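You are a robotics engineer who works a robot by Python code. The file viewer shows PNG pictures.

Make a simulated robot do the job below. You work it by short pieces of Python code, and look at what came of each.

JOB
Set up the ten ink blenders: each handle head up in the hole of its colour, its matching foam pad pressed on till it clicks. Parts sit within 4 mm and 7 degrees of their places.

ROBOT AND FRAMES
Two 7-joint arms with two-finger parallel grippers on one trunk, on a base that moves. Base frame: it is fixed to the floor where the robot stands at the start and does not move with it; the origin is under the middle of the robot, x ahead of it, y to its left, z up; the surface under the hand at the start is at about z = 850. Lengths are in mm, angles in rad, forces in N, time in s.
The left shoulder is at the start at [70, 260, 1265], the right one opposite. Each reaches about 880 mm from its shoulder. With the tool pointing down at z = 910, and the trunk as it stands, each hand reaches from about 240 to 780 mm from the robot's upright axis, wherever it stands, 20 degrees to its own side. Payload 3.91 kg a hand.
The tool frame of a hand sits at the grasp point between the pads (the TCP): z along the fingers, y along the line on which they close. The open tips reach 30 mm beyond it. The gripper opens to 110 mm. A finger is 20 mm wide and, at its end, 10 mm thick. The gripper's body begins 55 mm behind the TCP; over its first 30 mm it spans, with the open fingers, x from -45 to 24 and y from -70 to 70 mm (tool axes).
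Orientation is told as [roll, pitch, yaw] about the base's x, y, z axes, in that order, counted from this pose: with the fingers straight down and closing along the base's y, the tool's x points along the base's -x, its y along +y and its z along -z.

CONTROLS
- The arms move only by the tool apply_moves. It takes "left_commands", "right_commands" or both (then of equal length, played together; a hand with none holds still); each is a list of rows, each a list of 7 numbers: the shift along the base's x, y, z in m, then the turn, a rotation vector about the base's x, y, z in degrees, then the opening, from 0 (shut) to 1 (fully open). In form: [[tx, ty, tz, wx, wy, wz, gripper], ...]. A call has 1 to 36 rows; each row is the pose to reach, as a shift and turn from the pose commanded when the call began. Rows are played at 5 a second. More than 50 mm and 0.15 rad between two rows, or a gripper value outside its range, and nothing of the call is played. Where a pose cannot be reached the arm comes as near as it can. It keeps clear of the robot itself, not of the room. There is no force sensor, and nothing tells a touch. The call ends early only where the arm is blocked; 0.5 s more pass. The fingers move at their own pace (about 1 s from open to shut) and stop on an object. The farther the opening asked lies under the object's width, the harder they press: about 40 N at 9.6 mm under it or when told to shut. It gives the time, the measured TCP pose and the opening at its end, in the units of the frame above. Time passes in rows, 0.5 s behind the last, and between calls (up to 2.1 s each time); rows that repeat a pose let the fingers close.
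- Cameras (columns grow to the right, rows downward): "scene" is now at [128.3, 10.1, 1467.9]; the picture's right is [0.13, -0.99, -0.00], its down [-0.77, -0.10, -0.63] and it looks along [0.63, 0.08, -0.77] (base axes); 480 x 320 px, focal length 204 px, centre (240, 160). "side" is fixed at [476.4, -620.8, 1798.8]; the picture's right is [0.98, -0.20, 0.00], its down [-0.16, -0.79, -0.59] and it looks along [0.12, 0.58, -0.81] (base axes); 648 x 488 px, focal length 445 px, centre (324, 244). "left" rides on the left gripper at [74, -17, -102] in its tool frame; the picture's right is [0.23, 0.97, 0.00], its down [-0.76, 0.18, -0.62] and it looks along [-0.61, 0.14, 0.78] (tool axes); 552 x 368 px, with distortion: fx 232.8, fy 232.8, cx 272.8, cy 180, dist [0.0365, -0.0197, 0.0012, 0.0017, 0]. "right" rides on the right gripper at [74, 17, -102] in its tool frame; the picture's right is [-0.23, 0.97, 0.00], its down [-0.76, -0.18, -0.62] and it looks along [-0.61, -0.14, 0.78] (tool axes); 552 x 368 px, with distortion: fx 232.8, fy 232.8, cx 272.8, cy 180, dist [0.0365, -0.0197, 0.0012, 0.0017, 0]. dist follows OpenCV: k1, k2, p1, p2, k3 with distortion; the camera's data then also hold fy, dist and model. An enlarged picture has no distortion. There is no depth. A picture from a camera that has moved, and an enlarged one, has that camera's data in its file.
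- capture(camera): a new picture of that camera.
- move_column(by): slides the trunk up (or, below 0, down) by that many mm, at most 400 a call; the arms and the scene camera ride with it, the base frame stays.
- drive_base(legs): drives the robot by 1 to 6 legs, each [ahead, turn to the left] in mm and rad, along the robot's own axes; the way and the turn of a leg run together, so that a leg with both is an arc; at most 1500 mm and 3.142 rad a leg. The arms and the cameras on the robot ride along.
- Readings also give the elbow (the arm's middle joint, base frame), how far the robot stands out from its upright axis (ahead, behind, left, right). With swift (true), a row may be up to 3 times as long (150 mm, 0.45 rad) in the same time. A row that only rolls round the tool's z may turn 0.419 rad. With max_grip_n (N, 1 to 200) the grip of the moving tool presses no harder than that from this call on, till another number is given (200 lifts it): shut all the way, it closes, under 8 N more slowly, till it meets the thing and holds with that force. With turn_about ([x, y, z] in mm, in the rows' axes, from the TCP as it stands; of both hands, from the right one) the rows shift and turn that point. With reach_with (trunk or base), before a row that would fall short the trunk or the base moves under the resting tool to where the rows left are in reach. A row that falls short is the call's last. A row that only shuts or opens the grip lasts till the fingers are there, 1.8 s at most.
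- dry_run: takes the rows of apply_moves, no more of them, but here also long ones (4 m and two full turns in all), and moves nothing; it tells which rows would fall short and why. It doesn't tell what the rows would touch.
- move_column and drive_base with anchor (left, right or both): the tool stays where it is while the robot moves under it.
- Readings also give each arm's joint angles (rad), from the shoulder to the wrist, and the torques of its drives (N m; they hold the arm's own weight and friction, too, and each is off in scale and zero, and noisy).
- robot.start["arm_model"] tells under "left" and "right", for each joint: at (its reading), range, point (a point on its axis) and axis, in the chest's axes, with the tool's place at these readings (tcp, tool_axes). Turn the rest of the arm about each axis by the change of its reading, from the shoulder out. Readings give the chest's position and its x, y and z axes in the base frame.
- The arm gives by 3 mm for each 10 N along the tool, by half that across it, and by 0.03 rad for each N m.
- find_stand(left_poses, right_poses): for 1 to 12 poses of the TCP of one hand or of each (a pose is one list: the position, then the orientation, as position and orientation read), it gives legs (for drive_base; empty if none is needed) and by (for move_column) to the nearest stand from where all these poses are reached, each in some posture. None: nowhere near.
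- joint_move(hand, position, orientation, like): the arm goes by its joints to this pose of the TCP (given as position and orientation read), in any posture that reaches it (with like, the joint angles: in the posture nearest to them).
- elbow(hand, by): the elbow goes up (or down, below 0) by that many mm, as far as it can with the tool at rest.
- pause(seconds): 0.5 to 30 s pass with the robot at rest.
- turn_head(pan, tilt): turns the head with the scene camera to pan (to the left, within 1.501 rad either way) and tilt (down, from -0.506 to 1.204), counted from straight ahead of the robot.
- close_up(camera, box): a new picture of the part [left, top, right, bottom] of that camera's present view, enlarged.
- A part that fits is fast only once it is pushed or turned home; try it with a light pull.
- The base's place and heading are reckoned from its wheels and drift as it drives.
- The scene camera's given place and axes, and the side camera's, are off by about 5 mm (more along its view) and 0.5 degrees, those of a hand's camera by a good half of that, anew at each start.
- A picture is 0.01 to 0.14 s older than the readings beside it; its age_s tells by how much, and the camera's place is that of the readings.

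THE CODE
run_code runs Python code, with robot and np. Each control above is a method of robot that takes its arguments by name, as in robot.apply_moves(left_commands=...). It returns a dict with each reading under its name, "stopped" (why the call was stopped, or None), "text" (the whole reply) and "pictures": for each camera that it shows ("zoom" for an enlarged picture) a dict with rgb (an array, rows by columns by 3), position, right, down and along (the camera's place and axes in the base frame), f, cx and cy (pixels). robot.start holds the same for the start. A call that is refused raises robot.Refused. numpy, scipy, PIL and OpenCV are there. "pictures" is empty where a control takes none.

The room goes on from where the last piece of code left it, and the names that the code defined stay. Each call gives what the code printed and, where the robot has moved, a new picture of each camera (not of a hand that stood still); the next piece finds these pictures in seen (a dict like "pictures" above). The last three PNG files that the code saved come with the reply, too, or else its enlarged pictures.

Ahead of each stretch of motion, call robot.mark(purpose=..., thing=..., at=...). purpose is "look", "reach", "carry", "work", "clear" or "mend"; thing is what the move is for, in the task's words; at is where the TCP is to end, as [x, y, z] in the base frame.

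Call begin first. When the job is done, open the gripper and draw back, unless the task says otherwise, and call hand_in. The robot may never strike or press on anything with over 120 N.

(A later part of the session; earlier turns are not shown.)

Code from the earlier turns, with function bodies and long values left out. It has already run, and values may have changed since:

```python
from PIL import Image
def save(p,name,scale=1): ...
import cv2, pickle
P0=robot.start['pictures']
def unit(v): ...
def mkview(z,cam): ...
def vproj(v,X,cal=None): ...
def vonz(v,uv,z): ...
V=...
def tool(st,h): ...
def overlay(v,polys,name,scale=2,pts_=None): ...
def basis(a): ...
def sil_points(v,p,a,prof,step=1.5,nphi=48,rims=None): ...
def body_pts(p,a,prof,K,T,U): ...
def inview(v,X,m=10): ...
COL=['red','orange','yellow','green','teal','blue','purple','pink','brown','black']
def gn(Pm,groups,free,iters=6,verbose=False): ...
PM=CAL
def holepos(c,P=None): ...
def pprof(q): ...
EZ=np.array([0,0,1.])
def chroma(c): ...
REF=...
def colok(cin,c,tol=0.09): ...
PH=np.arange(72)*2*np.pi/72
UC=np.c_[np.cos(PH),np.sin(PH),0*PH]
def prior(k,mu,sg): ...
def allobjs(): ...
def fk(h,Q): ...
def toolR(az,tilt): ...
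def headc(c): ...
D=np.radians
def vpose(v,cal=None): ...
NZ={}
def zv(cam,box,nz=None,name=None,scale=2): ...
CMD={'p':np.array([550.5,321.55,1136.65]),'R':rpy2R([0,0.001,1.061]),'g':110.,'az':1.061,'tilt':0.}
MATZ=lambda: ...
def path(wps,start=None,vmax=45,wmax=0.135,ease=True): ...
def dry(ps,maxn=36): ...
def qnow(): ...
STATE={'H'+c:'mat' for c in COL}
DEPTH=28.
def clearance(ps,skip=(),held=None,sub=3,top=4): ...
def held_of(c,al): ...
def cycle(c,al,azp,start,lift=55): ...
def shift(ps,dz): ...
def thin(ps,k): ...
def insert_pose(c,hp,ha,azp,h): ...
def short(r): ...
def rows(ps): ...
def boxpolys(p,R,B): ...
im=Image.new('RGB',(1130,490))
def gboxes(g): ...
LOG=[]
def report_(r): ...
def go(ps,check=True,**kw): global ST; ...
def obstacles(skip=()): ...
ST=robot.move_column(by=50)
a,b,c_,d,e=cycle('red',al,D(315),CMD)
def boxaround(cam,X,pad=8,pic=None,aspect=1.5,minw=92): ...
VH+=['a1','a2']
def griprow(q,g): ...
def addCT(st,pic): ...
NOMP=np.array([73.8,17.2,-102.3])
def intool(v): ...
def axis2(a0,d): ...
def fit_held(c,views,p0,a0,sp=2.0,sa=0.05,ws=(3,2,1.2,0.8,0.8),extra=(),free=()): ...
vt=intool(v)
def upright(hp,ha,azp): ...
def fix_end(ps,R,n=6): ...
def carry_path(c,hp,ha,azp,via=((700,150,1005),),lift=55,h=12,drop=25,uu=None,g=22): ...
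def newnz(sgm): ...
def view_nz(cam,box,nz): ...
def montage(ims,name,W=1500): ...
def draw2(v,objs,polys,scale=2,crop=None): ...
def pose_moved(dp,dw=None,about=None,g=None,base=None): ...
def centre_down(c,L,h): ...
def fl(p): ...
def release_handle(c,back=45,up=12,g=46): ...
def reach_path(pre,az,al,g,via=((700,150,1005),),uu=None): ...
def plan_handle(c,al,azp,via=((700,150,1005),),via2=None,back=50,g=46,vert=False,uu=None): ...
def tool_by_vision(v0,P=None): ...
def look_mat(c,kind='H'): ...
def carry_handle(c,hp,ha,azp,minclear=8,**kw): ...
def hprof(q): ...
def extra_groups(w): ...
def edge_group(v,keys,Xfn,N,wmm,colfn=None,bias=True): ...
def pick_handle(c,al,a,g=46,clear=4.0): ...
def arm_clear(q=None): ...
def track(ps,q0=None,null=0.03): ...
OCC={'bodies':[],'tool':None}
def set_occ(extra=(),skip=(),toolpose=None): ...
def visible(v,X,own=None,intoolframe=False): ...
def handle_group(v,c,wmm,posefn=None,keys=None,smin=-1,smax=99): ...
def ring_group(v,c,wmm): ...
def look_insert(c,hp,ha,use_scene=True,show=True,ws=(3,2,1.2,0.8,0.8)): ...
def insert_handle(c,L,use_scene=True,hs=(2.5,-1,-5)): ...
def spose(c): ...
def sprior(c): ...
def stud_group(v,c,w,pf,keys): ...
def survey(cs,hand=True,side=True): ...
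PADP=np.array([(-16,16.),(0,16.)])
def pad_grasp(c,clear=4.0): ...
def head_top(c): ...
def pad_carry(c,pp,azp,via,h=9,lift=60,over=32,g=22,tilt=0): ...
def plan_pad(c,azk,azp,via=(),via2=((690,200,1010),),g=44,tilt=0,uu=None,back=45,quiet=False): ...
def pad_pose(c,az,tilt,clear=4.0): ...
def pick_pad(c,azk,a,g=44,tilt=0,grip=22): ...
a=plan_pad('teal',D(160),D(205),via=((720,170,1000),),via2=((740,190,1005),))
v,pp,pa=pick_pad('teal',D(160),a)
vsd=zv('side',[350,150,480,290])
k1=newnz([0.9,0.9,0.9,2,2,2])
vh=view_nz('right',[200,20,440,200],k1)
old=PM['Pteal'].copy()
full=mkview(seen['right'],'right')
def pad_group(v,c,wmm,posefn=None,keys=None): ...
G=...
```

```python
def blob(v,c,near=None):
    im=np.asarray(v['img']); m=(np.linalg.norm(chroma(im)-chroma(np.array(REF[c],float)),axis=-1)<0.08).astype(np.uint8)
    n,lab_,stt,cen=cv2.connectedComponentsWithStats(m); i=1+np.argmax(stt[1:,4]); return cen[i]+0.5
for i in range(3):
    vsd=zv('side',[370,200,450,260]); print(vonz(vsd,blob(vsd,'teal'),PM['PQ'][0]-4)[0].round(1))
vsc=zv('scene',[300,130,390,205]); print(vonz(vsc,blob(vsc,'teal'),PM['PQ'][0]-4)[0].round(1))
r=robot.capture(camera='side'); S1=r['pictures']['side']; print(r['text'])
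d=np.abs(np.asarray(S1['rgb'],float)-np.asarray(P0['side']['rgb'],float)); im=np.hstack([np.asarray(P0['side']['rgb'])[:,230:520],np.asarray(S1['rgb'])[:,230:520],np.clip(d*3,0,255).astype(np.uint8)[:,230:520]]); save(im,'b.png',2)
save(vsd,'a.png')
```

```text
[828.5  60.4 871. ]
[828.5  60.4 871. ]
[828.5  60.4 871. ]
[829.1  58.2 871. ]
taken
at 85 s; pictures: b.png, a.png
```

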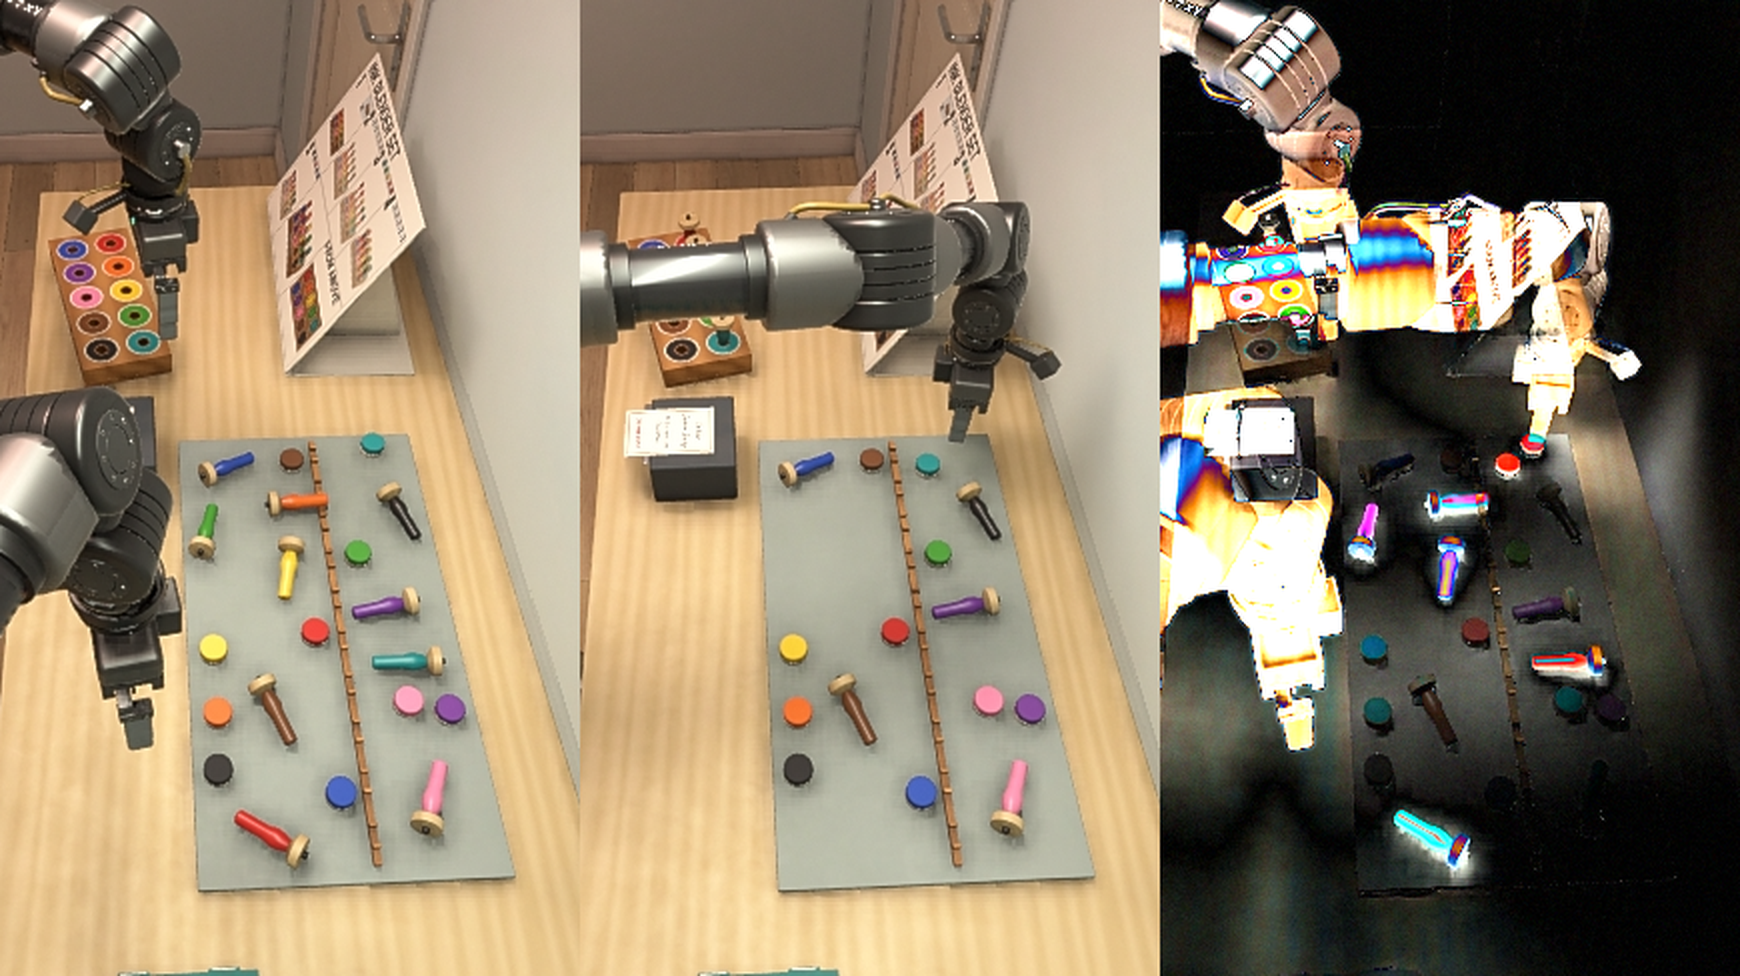

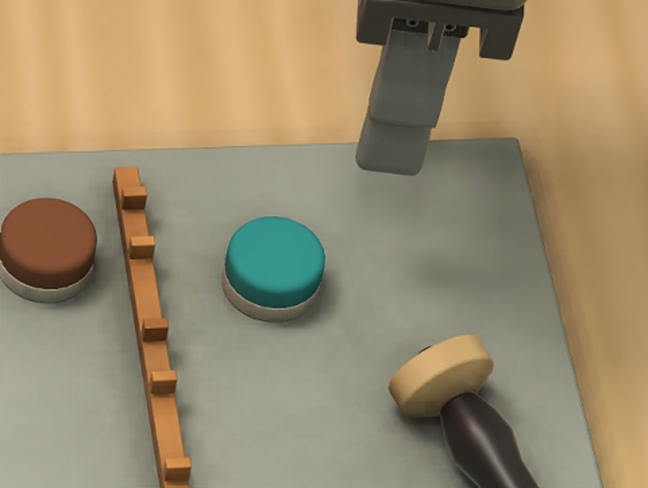

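```python
PM['Pteal']=np.array([828.5,60.2]); k1=newnz([0.9,0.9,0.9,2,2,2]); k2=newnz([0.8,0.8,0.8,2,2,2]); vh=view_nz('right',[260,20,480,190],k1); vsc=view_nz('scene',[300,130,390,205],k2)
set_occ(toolpose=(*tool(ST,'right'),ST['right_grip_width']))
for w in (3,2,1.2,0.8):
    G=[pad_group(x,'teal',w) for x in(vsd,vh,vsc)]+[handle_group(x,'black',w) for x in(vh,vsc)]+[pad_group(x,k,w) for x in(vh,vsc) for k in('green','brown')]; G=[g for g in G if g]; gn(PM,G+[NZ[k1],NZ[k2]],['Pteal',k1,k2],3)
print(PM['Pteal'],[np.median(np.abs(g[1](PM))).round(2) for g in G])
def look_mat(c,kind='H'):
    k1=newnz([0.9,0.9,0.9,2,2,2]); v=view_nz('right',[130,0,430,200],k1); set_occ(toolpose=(*tool(ST,'right'),ST['right_grip_width']))
    for w in (3,2,1.2,0.8):
        G=[handle_group(v,k,w) for k in COL if STATE['H'+k]=='mat' and inview(v,headc(k),0)]+[pad_group(v,k,w) for k in COL if STATE['P'+k]=='mat']
        G=[g for g in G if g]; gn(PM,G+[NZ[k1]],[k1],3)
    g=(handle_group if kind=='H' else pad_group)(v,c,0.8); r_=g[1](PM); pt,Rt=tool_by_vision(v); OCC.update(bodies=[],tool=None)
    print('look',c,'edges',len(r_),'median',np.median(np.abs(r_)).round(2),'tool by vision - cmd',(pt-CMD['p']).round(2),'nz',PM[k1].round(1))
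    assert len(r_)>30 and np.median(np.abs(r_))<0.3 and np.linalg.norm(pt-CMD['p'])<5
    return v,pt-CMD['p']
matobjs=lambda:[o for o,k in zip(allobjs(),['H'+k for k in COL]+['P'+k for k in COL]) if STATE[k]=='mat']
pg=pad_pose('teal',D(168),0); a=path([(pg+[6,4,38],D(166),0,44,30),(pg+[0,0,28],D(168),0,44,15)]); print(len(a),clearance(a,top=3),clearance(path([(pg,D(168),0,44,16)],a[-1]),skip=['Pteal'],sub=0))
v,pp,pa=pick_pad('teal',D(168),a); vp0=v
vt=intool(zv('right',[215,105,335,195])); print(pp,pa)
montage([draw2(v,[(np.r_[PM['Pteal'],PM['PQ'][0]],EZ,pprof(PM['PQ']))],[]),draw2(vt,[(pp,pa,pprof(PM['PQ']))],[])],'a')
```

```text
[827.02   58.899] [np.float64(0.12), np.float64(0.07), np.float64(0.13), np.float64(0.08), np.float64(0.17), np.float64(0.11), np.float64(0.15)]
3 [(17.1, ('tip+', 'Pteal'), 2), (17.1, ('tip-', 'Pteal'), 2), (32.0, ('tip+', 'mat'), 2)] [(4.0, ('tip+', 'mat'), 0), (4.0, ('tip-', 'mat'), 0), (24.3, ('tip+', 'rail'), 0), (24.5, ('fing+', 'Hblack'), 0)]
t 86.5 stopped None | p [826.2  59.7 921. ] err [-0.8  0.8  0. ] [-2. -6. -0.] grip 43.9 | q [ 1.61  1.33 -2.14  1.32 -1.04  0.13 -0.27] elbow [ 680.  -93. 1297.] chest 1311.2
look teal edges 123 median 0.07 tool by vision - cmd [-1.36  1.26  0.99] nz [-0.7  0.1  0.3 -2.  -0.  -1.3]
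t 87.8 stopped None | p [826.2  56.6 891.8] err [-1.6 -1.5 -0.6] [-2. -4. -2.] grip 30.8 | q [ 1.51  1.29 -2.15  1.28 -0.95  0.15 -0.26] elbow [ 685.  -85. 1287.] chest 1311.2
[ 0.  0. 18.] [ 0.  0. -1.]
at 88 s; pictures: scene, right, side, a.png
```

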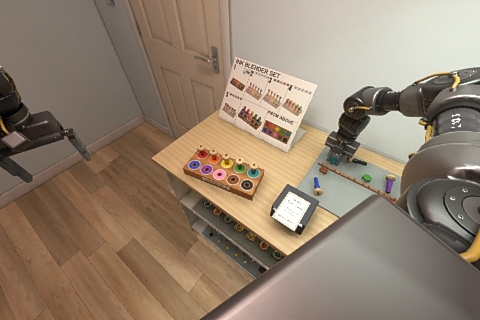

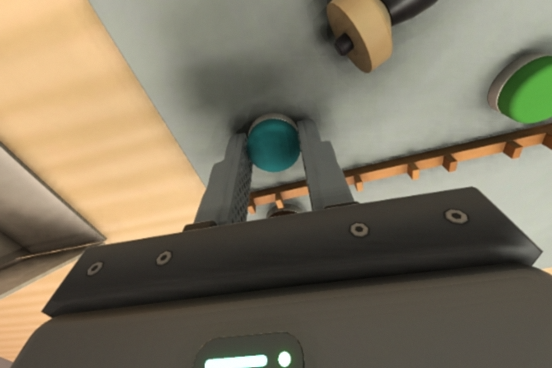

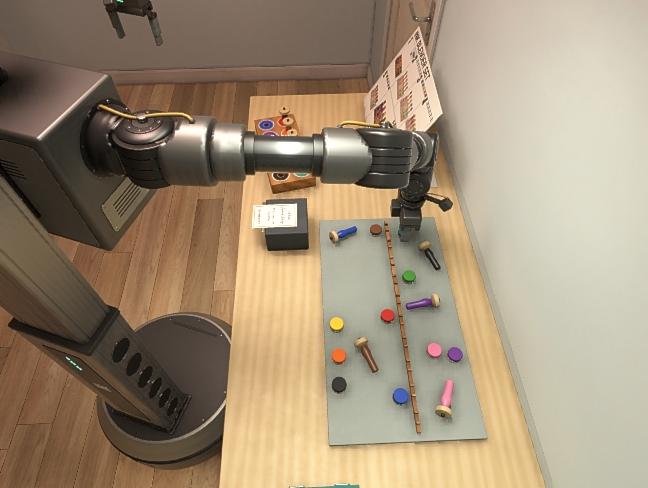

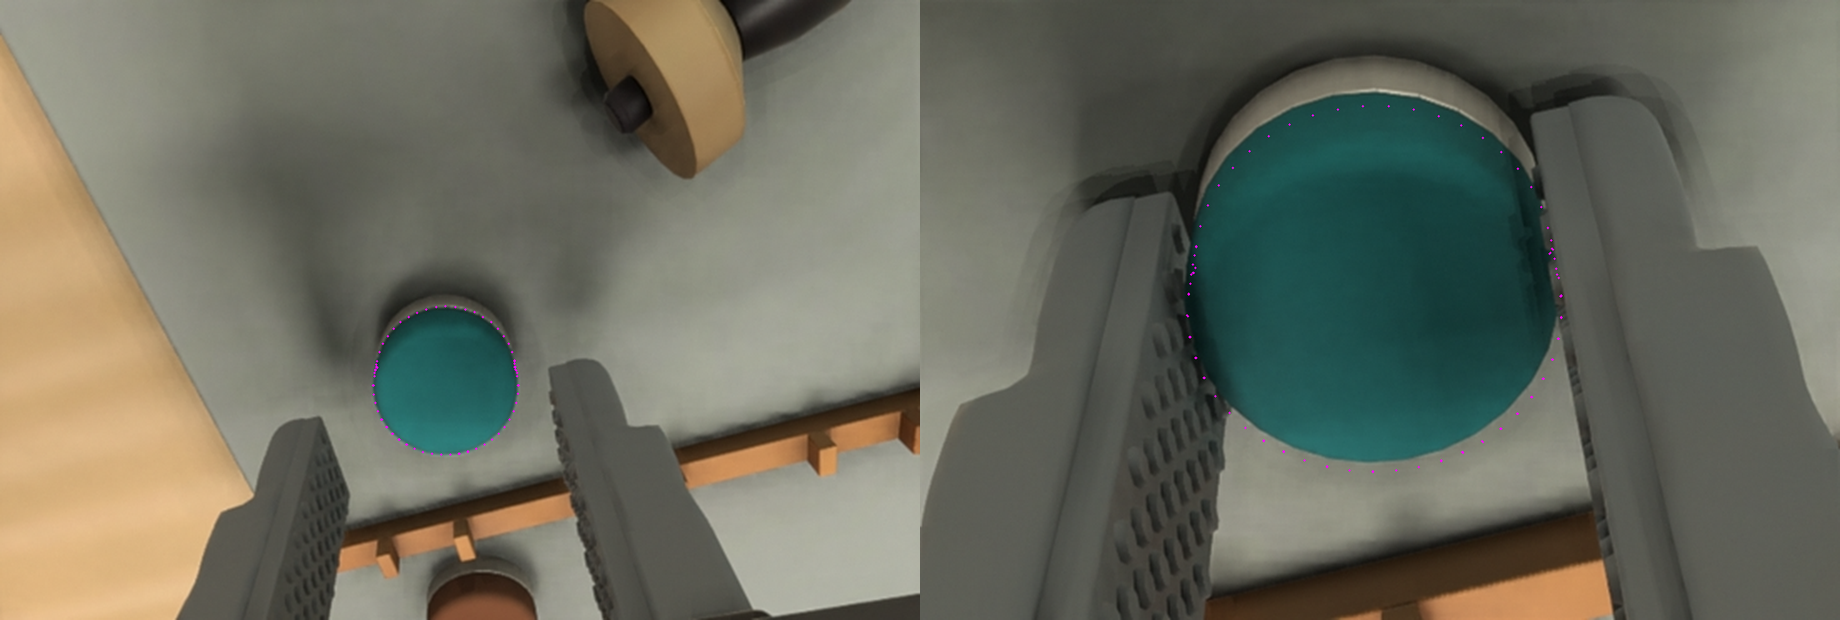

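```python
k1=newnz([0.9,0.9,0.9,2,2,2]); vA=view_nz('right',[215,105,335,195],k1); vB=view_nz('right',[300,0,552,170],k1)
PM['Pq']=PM['Pteal'].copy(); PM['PQ'][3]=1.5; PM['PQ'][2]=9
pq=lambda P:(np.r_[P['Pq'],P['PQ'][0]],EZ)
for w in (2,1.2,0.8,0.6):
    set_occ(toolpose=(*tool_by_vision(vA),ST['right_grip_width']))
    G=[pad_group(vA,'teal',w,pq,['Pq']),handle_group(vB,'black',w),pad_group(vB,'green',w),pad_group(vp0,'teal',w)]; OCC.update(tool=None)
    G+=[pad_group(V[vn],k,max(w,1)) for vn in VH for k in COL if k!='teal']+[handle_group(V[vn],k,max(w,1)) for vn in VH for k in COL]
    sd=gn(PM,[g for g in G if g]+[NZ[k1],NZ[vp0['nz']],prior('PQ',[875,16,9,1.5],[2,1,2,1])],['Pq','PQ',k1,vp0['nz']],3)
pt,Rt=tool_by_vision(vA); pp=Rt.T@(pq(PM)[0]-pt); pa=Rt.T@EZ; print(PM['PQ'],sd['PQ'],'in tool',pp,pa,PM[k1].round(1),[np.median(np.abs(g[1](PM))).round(2) for g in G[:4]])
montage([draw2(vA,[(*pq(PM),pprof(PM['PQ']))],[np.r_[PM['Pq'],PM['PQ'][0]-16]+UC*16.3])],'a')
```

```text
[875.022  15.881   8.33    0.055] [0.067 0.024 0.109 0.044] in tool [ 1.236 -0.054 17.925] [ 0.004  0.001 -1.   ] [-0.3  0.2 -0.   0.2  0.2 -0.6] [np.float64(0.06), np.float64(0.05), np.float64(0.13), np.float64(0.05)]
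at 88 s; pictures: a.png
```

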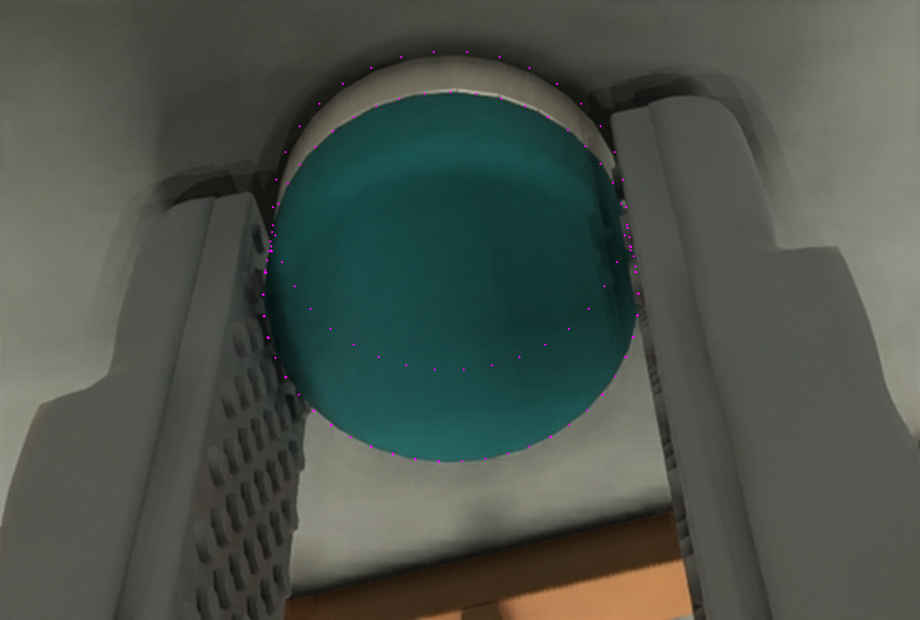

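```python
PADH=15.6
def look_press(c,pp,pa,show=True,ws=(2.5,1.5,1.0,0.8),sS=0.6,free_depth=False,sT=0.7,name='a'):
    p,R=tool(ST,'right'); k1=newnz([0.9,0.9,0.9,2,2,2]); k2=newnz([0.8,0.8,0.8,2,2,2])
    v0=view_nz('right',[200,40,350,190],k1); vr=view_nz('right',[90,0,470,230],k1)
    ht=head_top(c); vs=view_nz('scene',boxaround('scene',np.array([ht+[0,0,40],holepos(c)-[0,0,15]]),pad=8),k2)
    def pf(P):
        pt,Rt=tool_by_vision(v0,P); return pt+Rt@P['T'][:3],Rt@axis2(pa,P['T'][3:])
    PM['T']=np.r_[pp,0,0.]; pr=prior('T',PM['T'].copy(),[sT*0.6,0.15,sT,0.01,0.01])
    ps_=prior('S'+c,PM['S'+c].copy(),[0.3,0.3,3 if free_depth else 0.25,0.012,0.012]); S='S'+c
    others=[k for k in COL if STATE['H'+k]=='in' and k!=c]
    for w in ws:
        top,a=pf(PM); pt,Rt=tool_by_vision(v0)
        set_occ([(top,a,np.array([(-PADH-0.5,16.9),(0.8,16.9)]),'PAD')],toolpose=(pt,Rt,ST['right_grip_width']))
        G=[ring_group(v,k,w) for v in(vr,vs) for k in COL]+[handle_group(v,k,w,spose(k),['S'+k],29,66 if STATE['P'+k]=='in' else 99) for v in(vr,) for k in others]
        Gh=[handle_group(v,c,w,spose(c),[S],29) for v in(v0,vs)]+[stud_group(vs,c,w,spose(c),[S]),rim_group(v0,c,w,spose(c),[S]),rim_group(vs,c,w,spose(c),[S])]
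        OCC['bodies']=[b for b in OCC['bodies'] if b[3]!='PAD']
        Gp=[pad_group(vs,c,w,pf,['T',k1]),pad_group(intool(v0),c,min(w,1.5),lambda P:(P['T'][:3],axis2(pa,P['T'][3:])),['T'])]
        sd=gn(PM,[g for g in G+Gh+Gp if g]+[pr,ps_,NZ[k1],NZ[k2]],['T',S,k1,k2],3)
    top,a=pf(PM); pt,Rt=tool_by_vision(v0); OCC.update(bodies=[],tool=None); pp2,pa2=PM['T'][:3].copy(),axis2(pa,PM['T'][3:])
    e=top-PADH*a-head_top(c)
    print('pad-head',e.round(2),'lean pad',np.degrees(a[:2]).round(1),'handle',np.degrees(PM[S][3:]).round(1),'depth',PM[S][2].round(2),'| slip',(pp2-pp).round(2),'| tool-cmd',(pt-CMD['p']).round(2),'nz',PM[k1].round(1),[(len(g[1](PM)),round(float(np.median(np.abs(g[1](PM)))),2)) if g else None for g in Gh+Gp])
    if show:
        ob=[(*spose(c)(PM),hprof(PM['HQ'])),(top,a,pprof(PM['PQ']))]; ims=[draw2(v0,ob,[]),draw2(vs,ob,[]) if show==2 else overlay(vs,[],None)]
        u=vproj(vs,ht)[0]*2; ims[1]=ims[1].crop((int(u[0]-200),int(u[1]-170),int(u[0]+200),int(u[1]+170))).resize((800,680),Image.LANCZOS); montage(ims,name)
    return dict(e=e,a=a,pp=pp2,pa=pa2,pt=pt,Rt=Rt,top=top)
def rim_group(v,c,w,pf,keys):
    """the head's upper rim, the near half of it"""
    p,a=pf(PM); q=PM['HQ']; e1,e2=basis(a); U=np.outer(np.cos(PH),e1)+np.outer(np.sin(PH),e2); C=vpose(v)[1]
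    Xf=lambda P,U:(lambda p,a:p+q[8]*a+q[7]*unit(U-np.outer(U@a,a)))(*pf(P))
    X=Xf(PM,U); d=unit(C-X); ok=((U*d).sum(1)>0.25)&visible(v,X+0.3*U,'H'+c)&visible(v,X+2.0*a,'H'+c)
    if ok.sum()<8: return None
    U=U[ok]; return edge_group(v,keys,lambda P:Xf(P,U),-U,min(w,1.2),lambda ci,co:colok(ci,'wood',0.1)&colok(co,'wood',0.1))
def pad_carry(c,pp,azp,via,h=9,lift=60,over=32,g=22,tilt=0):
    R=toolR(azp,tilt); pe=head_top(c)+[0,0,h+PADH]-R@pp; s0=CMD; P_=[s0['p']+[0,0,lift]]+[np.array(x,float) for x in via]+[pe+[0,0,over]]
    L_=np.r_[0,np.cumsum(np.linalg.norm(np.diff(np.array(P_)[:,:2],axis=0),axis=1))]; U=L_/L_[-1]
    return path([(p,s0['az']+(azp-s0['az'])*u,s0['tilt']+(tilt-s0['tilt'])*u,g) for p,u in zip(P_,U)]+[(pe,azp,tilt,g,25)])
def carry_pad(c,pp,pa,azp,via,minclear=10,**kw):
    cp=pad_carry(c,pp,azp,via,**kw); cl=clearance(cp[1:-1],held=(pp,pa,PADP),sub=0,top=3); print('carry',len(cp),cl); assert cl[0][0]>minclear
    robot.mark(purpose='carry',thing=c+' foam pad',at=fl(cp[-1]['p']-[0,0,9])); go(cp)
    return look_press(c,pp,pa,show=2)
L=carry_pad('teal',pp,pa,D(205),((720,190,1005),))
```

```text
carry 12 [(15.2, ('held', 'Hteal'), 8), (20.4, ('tip-', 'Hteal'), 8), (21.1, ('tip+', 'Hteal'), 8)]
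t 90.7 stopped None | p [591.4 315.6 980. ] err [-0.5 -0.7 -0.4] [1. 0. 0.] grip 30.8 | q [ 1.7   0.78 -2.04  1.8  -1.18  0.    0.05] elbow [ 664.  108. 1338.] chest 1311.6
pad-head [ 0.39 -0.47  8.72] lean pad [0.8 0.1] handle [ 0.2 -0.6] depth -28.18 | slip [-0.12 -0.04  0.21] | tool-cmd [ 0.56 -0.35 -0.09] nz [ 0.8 -0.9 -0.5 -1.8  0.7 -0.4] [(23, 0.17), (42, 0.36), None, (16, 0.05), (26, 0.91), (90, 0.12), (71, 0.06)]
at 91 s; pictures: scene, right, side, a.png
```

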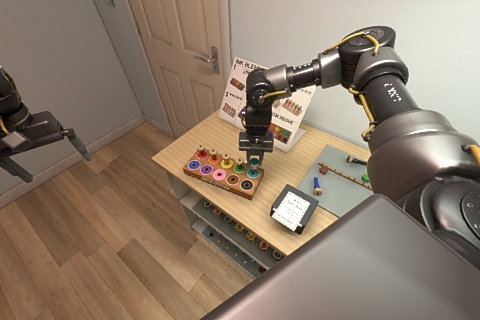

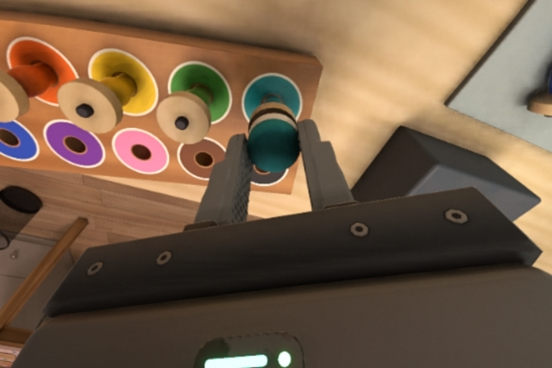

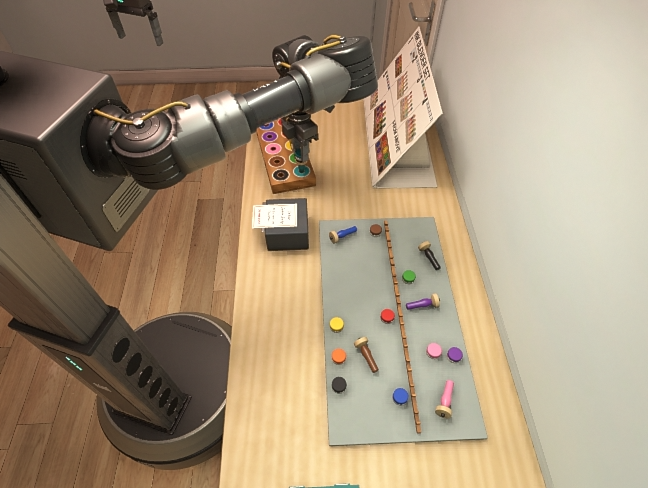

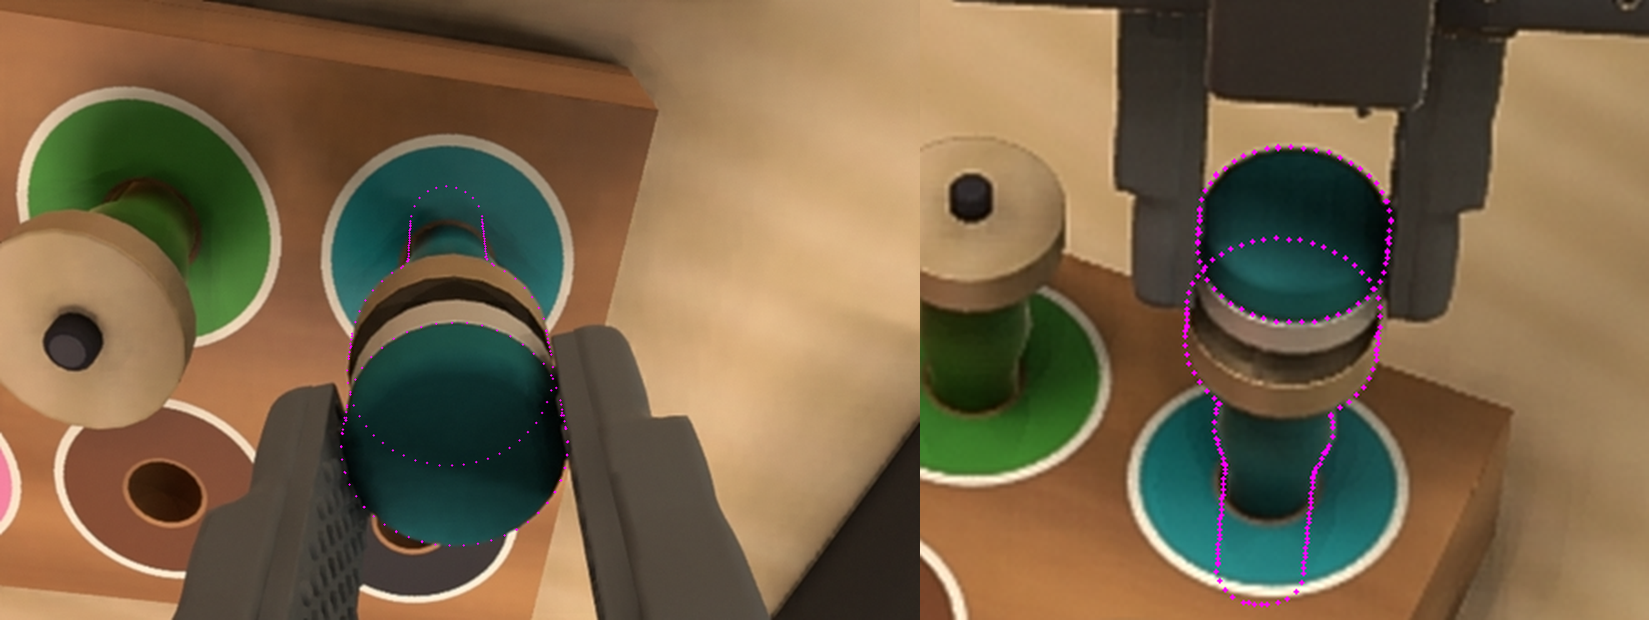

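```python
_rim=rim_group
def rim_group(v,c,w,pf,keys): return _rim(v,c,w,pf,keys) if v['cam']=='right' else None
def fz(i0,i1=-1):
    p,R,Ps,As=fk('right',LOG[i1]['q']); Jz=np.cross(As[0],p[0]-Ps[0])[:,2]; d=LOG[i1]['tau']-LOG[i0]['tau']; w=1/np.array([0.8,0.6,0.5,0.4,0.15,0.15,0.1])**2
    return round(float(-(Jz*w*d).sum()/(Jz*Jz*w).sum()),1)
def press_rows(L,hs,gain=1.0): return [pose_moved(np.array([-gain*L['e'][0],-gain*L['e'][1],h-L['e'][2]])) for h in hs]
robot.mark(purpose='work',thing='teal foam pad',at=fl(CMD['p']-[0,0,9]))
i0=len(LOG)-1; L0=L; C0=dict(CMD)
go(press_rows(L,(6,3,0))); print('force',fz(i0))
L=look_press('teal',L['pp'],L['pa'],ws=(4,2.5,1.5,1.0,0.8))
```

```text
t 91.8 stopped None | p [591.  316.4 971.7] err [-0.5 -0.4  0.1] [ 2. -1.  0.] grip 30.8 | q [ 1.68  0.78 -2.04  1.79 -1.17 -0.01  0.05] elbow [ 665.  113. 1332.] chest 1311.6
force 0.0
pad-head [-0.07  0.22  1.  ] lean pad [1.  0.2] handle [-0.3  0. ] depth -28.21 | slip [ 0.01 -0.03  0.03] | tool-cmd [0.16 0.61 0.92] nz [-0.1  0.4 -1.  -1.5  0.6  0.1] [(23, 0.17), (31, 0.22), None, (15, 0.1), None, (87, 0.08), (70, 0.05)]
at 92 s; pictures: scene, right, side, a.png
```

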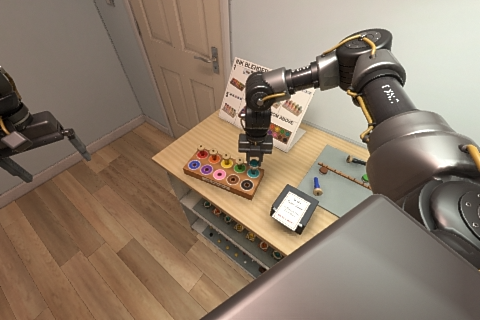

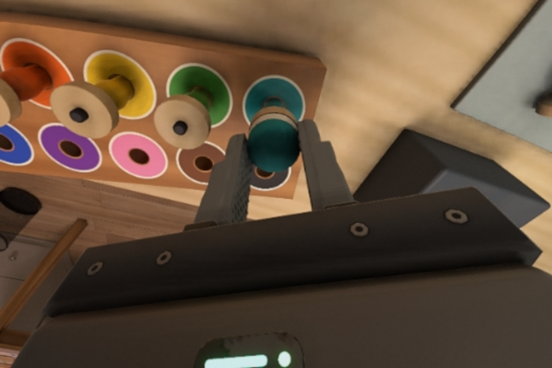

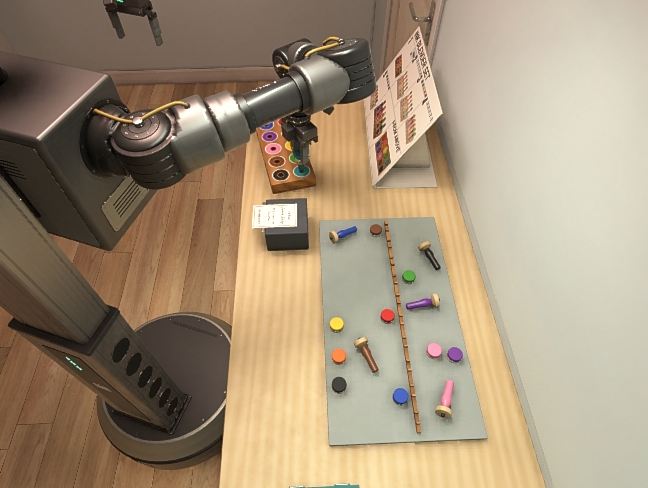

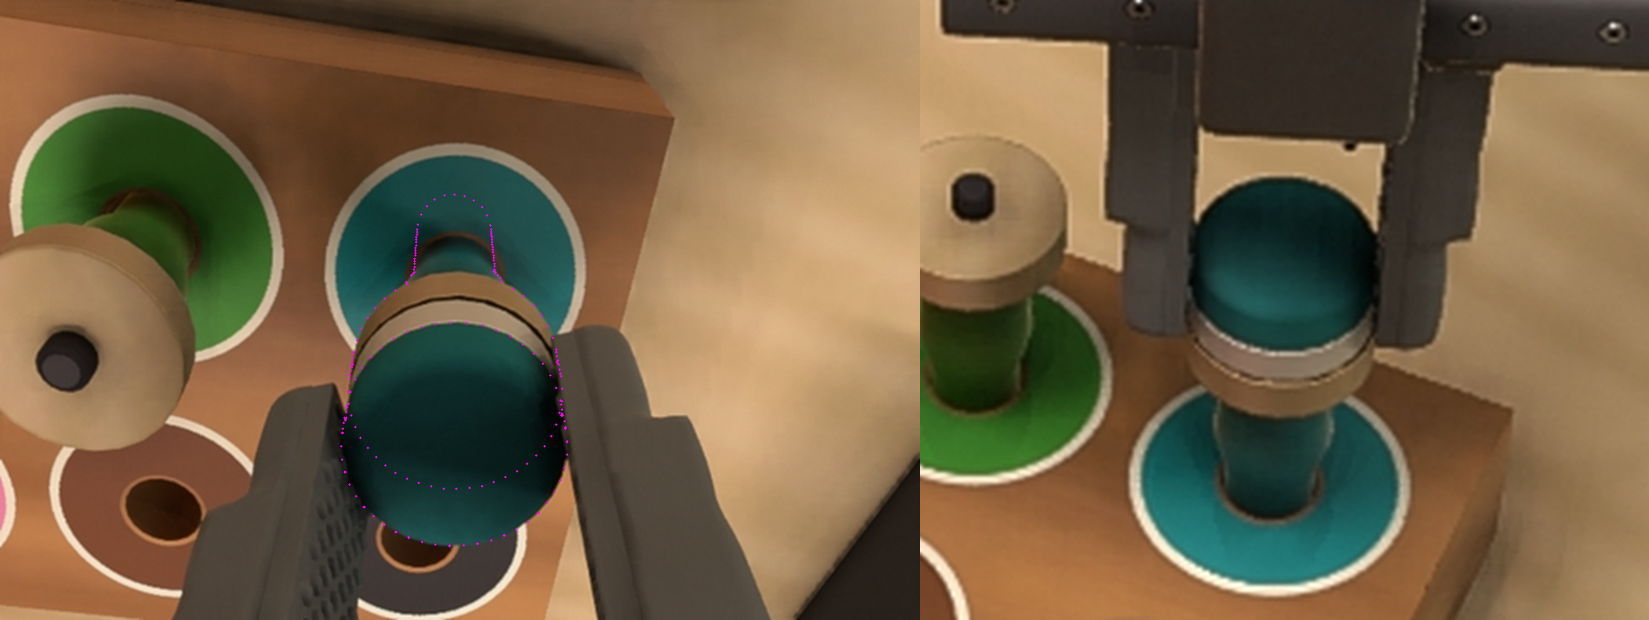

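```python
L1=L; C1=dict(CMD); i0=len(LOG)-1
go(press_rows(L,(-2,-5,-7.5),gain=0)); print('force',fz(i0))
L=look_press('teal',L['pp'],L['pa'],sT=1.5)
```

```text
t 92.9 stopped None | p [590.  317.6 969.6] err [-1.5  0.8  6.5] [ 4. -6. -2.] grip 30.8 | q [ 1.66  0.77 -2.05  1.77 -1.15 -0.03  0.04] elbow [ 663.  116. 1331.] chest 1323.4
force 0.0
pad-head [-0.01  0.2   0.24] lean pad [0.8 0.1] handle [-2.1  0.9] depth -28.21 | slip [ 0.02 -0.01 -0.19] | tool-cmd [-1.52  1.6   8.39] nz [-0.9  0.4 -0.5 -0.2 -0.5  0.7] [(20, 0.2), (27, 0.15), None, (17, 0.23), None, (89, 0.09), (76, 0.06)]
at 93 s; pictures: scene, side, a.png
```

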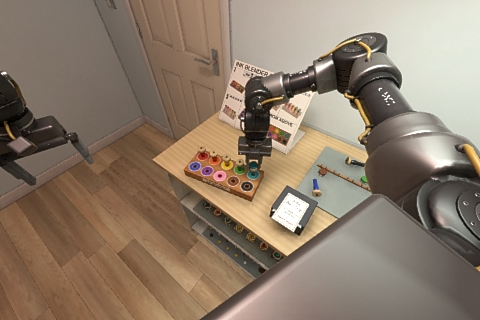

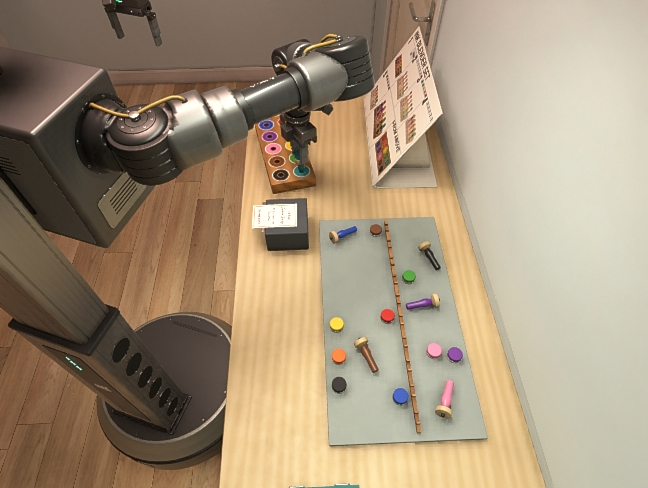

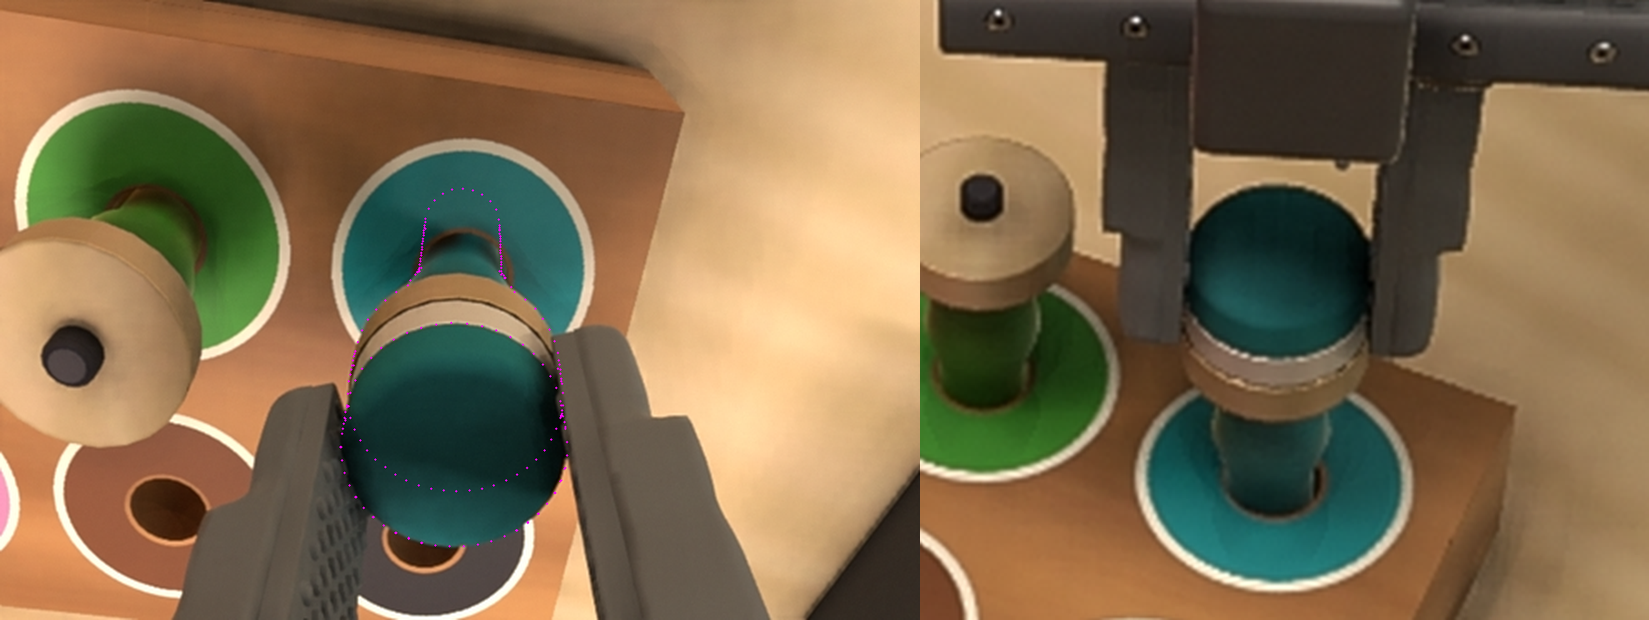

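```python
def fz(i0,i1=-1):
    p,R,Ps,As=fk('right',LOG[i1]['q']); Jz=np.cross(As[0],p[0]-Ps[0])[:,2]/1000; d=LOG[i1]['tau']-LOG[i0]['tau']; w=1/np.array([0.8,0.6,0.5,0.4,0.15,0.15,0.1])**2
    return round(float(-(Jz*w*d).sum()/(Jz*Jz*w).sum()),1)
print(ST['text']); print(fz(-3,-2),fz(-3,-1)); print([l['tau'] for l in LOG[-3:]]); print([l['chest'] for l in LOG[-4:]])
```

```text
time_s: 92.9
left_position: [198.7, 643.6, 1177.6]
left_orientation: [-0.001, 0.001, 1.062]
left_grip_width: 110.3
left_joint angles: [1.948, 0.243, -1.888, 1.321, -1.449, 0.41, 2.618]
left_joint torques: [23.59, 1.31, 8.57, -4.08, -0.18, 0.28, 0.03]
left_elbow: [-28.4, 570.6, 1453.4]
right_position: [590.0, 317.6, 969.6]
right_orientation: [-0.001, 0.007, -2.707]
right_grip_width: 30.8
right_joint angles: [1.655, 0.766, -2.046, 1.768, -1.148, -0.026, 0.04]
right_joint torques: [13.81, 0.25, 4.48, 0.43, 0.55, 0.16, 0.21]
right_elbow: [663.1, 115.5, 1330.9]
right joints allow a turn about the tool's z of: [2.967, -3.142]
trunk travel left (down, up): [-825.0, 115.0]
robot x, y, heading: [47.5, 43.1, 1.065]
stands out: [649.0, 284.0, 402.0, 582.0]
chest position: [45.7, 44.6, 1323.4]
chest axes: [[0.4868, 0.8735, 0.0015], [-0.8735, 0.4868, -0.0009], [-0.0015, -0.0008, 1.0]]
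head pan, tilt: [-0.548, 0.852]
3.3 19.3
[array([23.11,  0.35,  8.43, -0.88,  0.14, -0.15,  0.21]), array([21.  ,  0.01,  8.13, -0.27,  0.18, -0.08,  0.16]), array([13.81,  0.25,  4.48,  0.43,  0.55,  0.16,  0.21])]
[[48.7, 45.5, 1311.2], [47.4, 45.1, 1311.6], [47.7, 44.9, 1311.6], [45.7, 44.6, 1323.4]]
at 93 s; pictures: none, as the robot has not moved
```

```python
ip=len(LOG)-3
go([dict(C1),pose_moved(np.array([0,0,4.5]),base=C1)]); print('force',fz(ip))
PM['Steal']=np.array([0,0,-25.,0,0]); L=look_press('teal',L['pp'],L['pa'],free_depth=True,ws=(4,3,2,1.2,0.8))
```

```text
t 93.8 stopped None | p [590.9 316.8 977.3] err [-0.6  0.   1.2] [ 1. -4. -1.] grip 30.8 | q [ 1.67  0.77 -2.04  1.78 -1.16 -0.02  0.04] elbow [ 664.  114. 1336.] chest 1321.8
force 2.6
pad-head [0.03 0.23 0.7 ] lean pad [1.1 0.2] handle [-1.8  0.1] depth -24.01 | slip [-0.04 -0.04  0.05] | tool-cmd [-1.14  0.48  0.13] nz [-1.1 -1.8  0.1 -1.   0.7 -0. ] [(19, 0.15), (25, 0.24), None, (13, 0.29), None, (86, 0.12), (70, 0.04)]
at 94 s; pictures: scene, right, side, a.png
```

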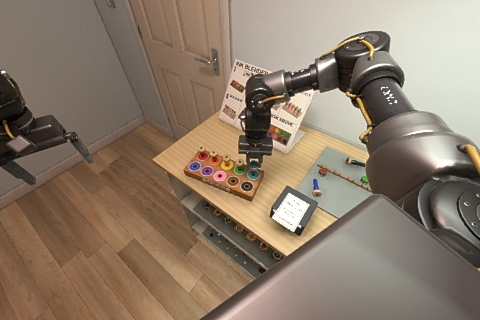

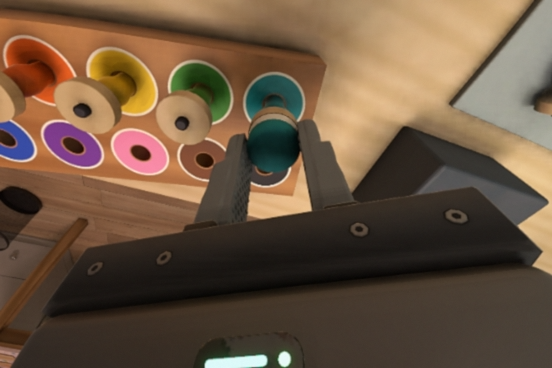

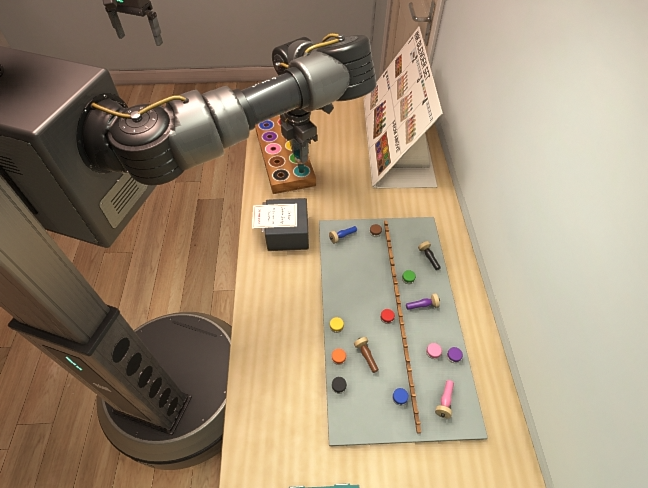

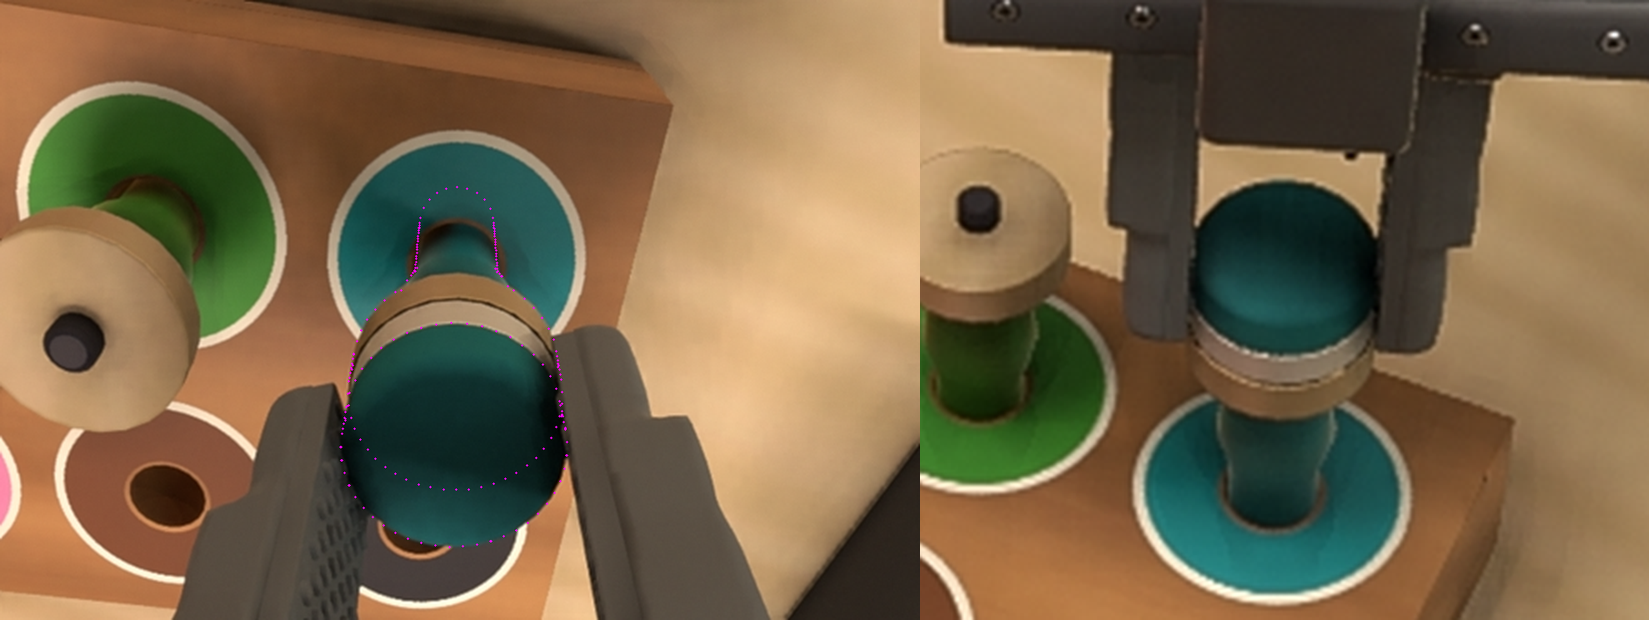

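```python
def set_down_release(c,L,g=42,up=42):
    off=head_top(c)-holepos(c); dz=-DEPTH-0.2-PM['S'+c][2]-1.0
    q=pose_moved(np.array([-0.7*off[0],-0.7*off[1],dz])); go([q])
    STATE['P'+c]='in'; PM['S'+c]=np.array([0,0,-28.2,0,0])
    ps=griprow(q,g)+path([(q['p']+[0,0,up],q['az'],q['tilt'],g,22)],start=dict(q,g=g)); robot.mark(purpose='clear',thing=c+' foam pad',at=fl(ps[-1]['p'])); go(ps)
set_down_release('teal',L)
a=plan_pad('green',D(170),D(205),via=((700,190,1005),),via2=((700,190,1010),))
zv('scene',boxaround('scene',np.array([holepos(k)+[0,0,z] for k in COL for z in(0,65)]),pad=8),name='a');
```

```text
t 94.4 stopped None | p [591.4 316.2 971.4] err [-1.2 -0.5  0.5] [ 3.  3. -1.] grip 30.8 | q [ 1.66  0.78 -2.04  1.77 -1.15 -0.02  0.03] elbow [ 663.  113. 1334.] chest 1321.9
t 95.9 stopped None | p [ 591.5  315.5 1014.8] err [-1.1 -1.2  1.9] [-3. -1. -1.] grip 41.4 | q [ 1.74  0.79 -2.01  1.82 -1.24  0.04  0.07] elbow [ 664.  106. 1356.] chest 1321.9
green 12 16 [ 6  7 15 16] OK every row is in reach
   reach [(28.9, ('tip-', 'Pteal'), 1), (32.2, ('tip+', 'Pteal'), 0)] 
   pick [(17.7, ('tip+', 'rail'), 1), (19.3, ('tip-', 'rail'), 1)] 
   carry [(14.6, ('held', 'Hgreen'), 11), (20.3, ('tip+', 'Hgreen'), 11)] 
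   press [(9.3, ('tip+', 'Pteal'), 0), (9.9, ('tip-', 'Hyellow'), 0)]
   q pick [ 1.55  1.59 -2.24  1.41 -0.89  0.1  -0.47] q place [ 1.62  0.64 -1.96  1.57 -1.22  0.04 -0.02] err 0.0 arm [('board', 264), ('wall', 141), ('printer', 265)]
at 96 s; pictures: scene, right, side, a.png
```

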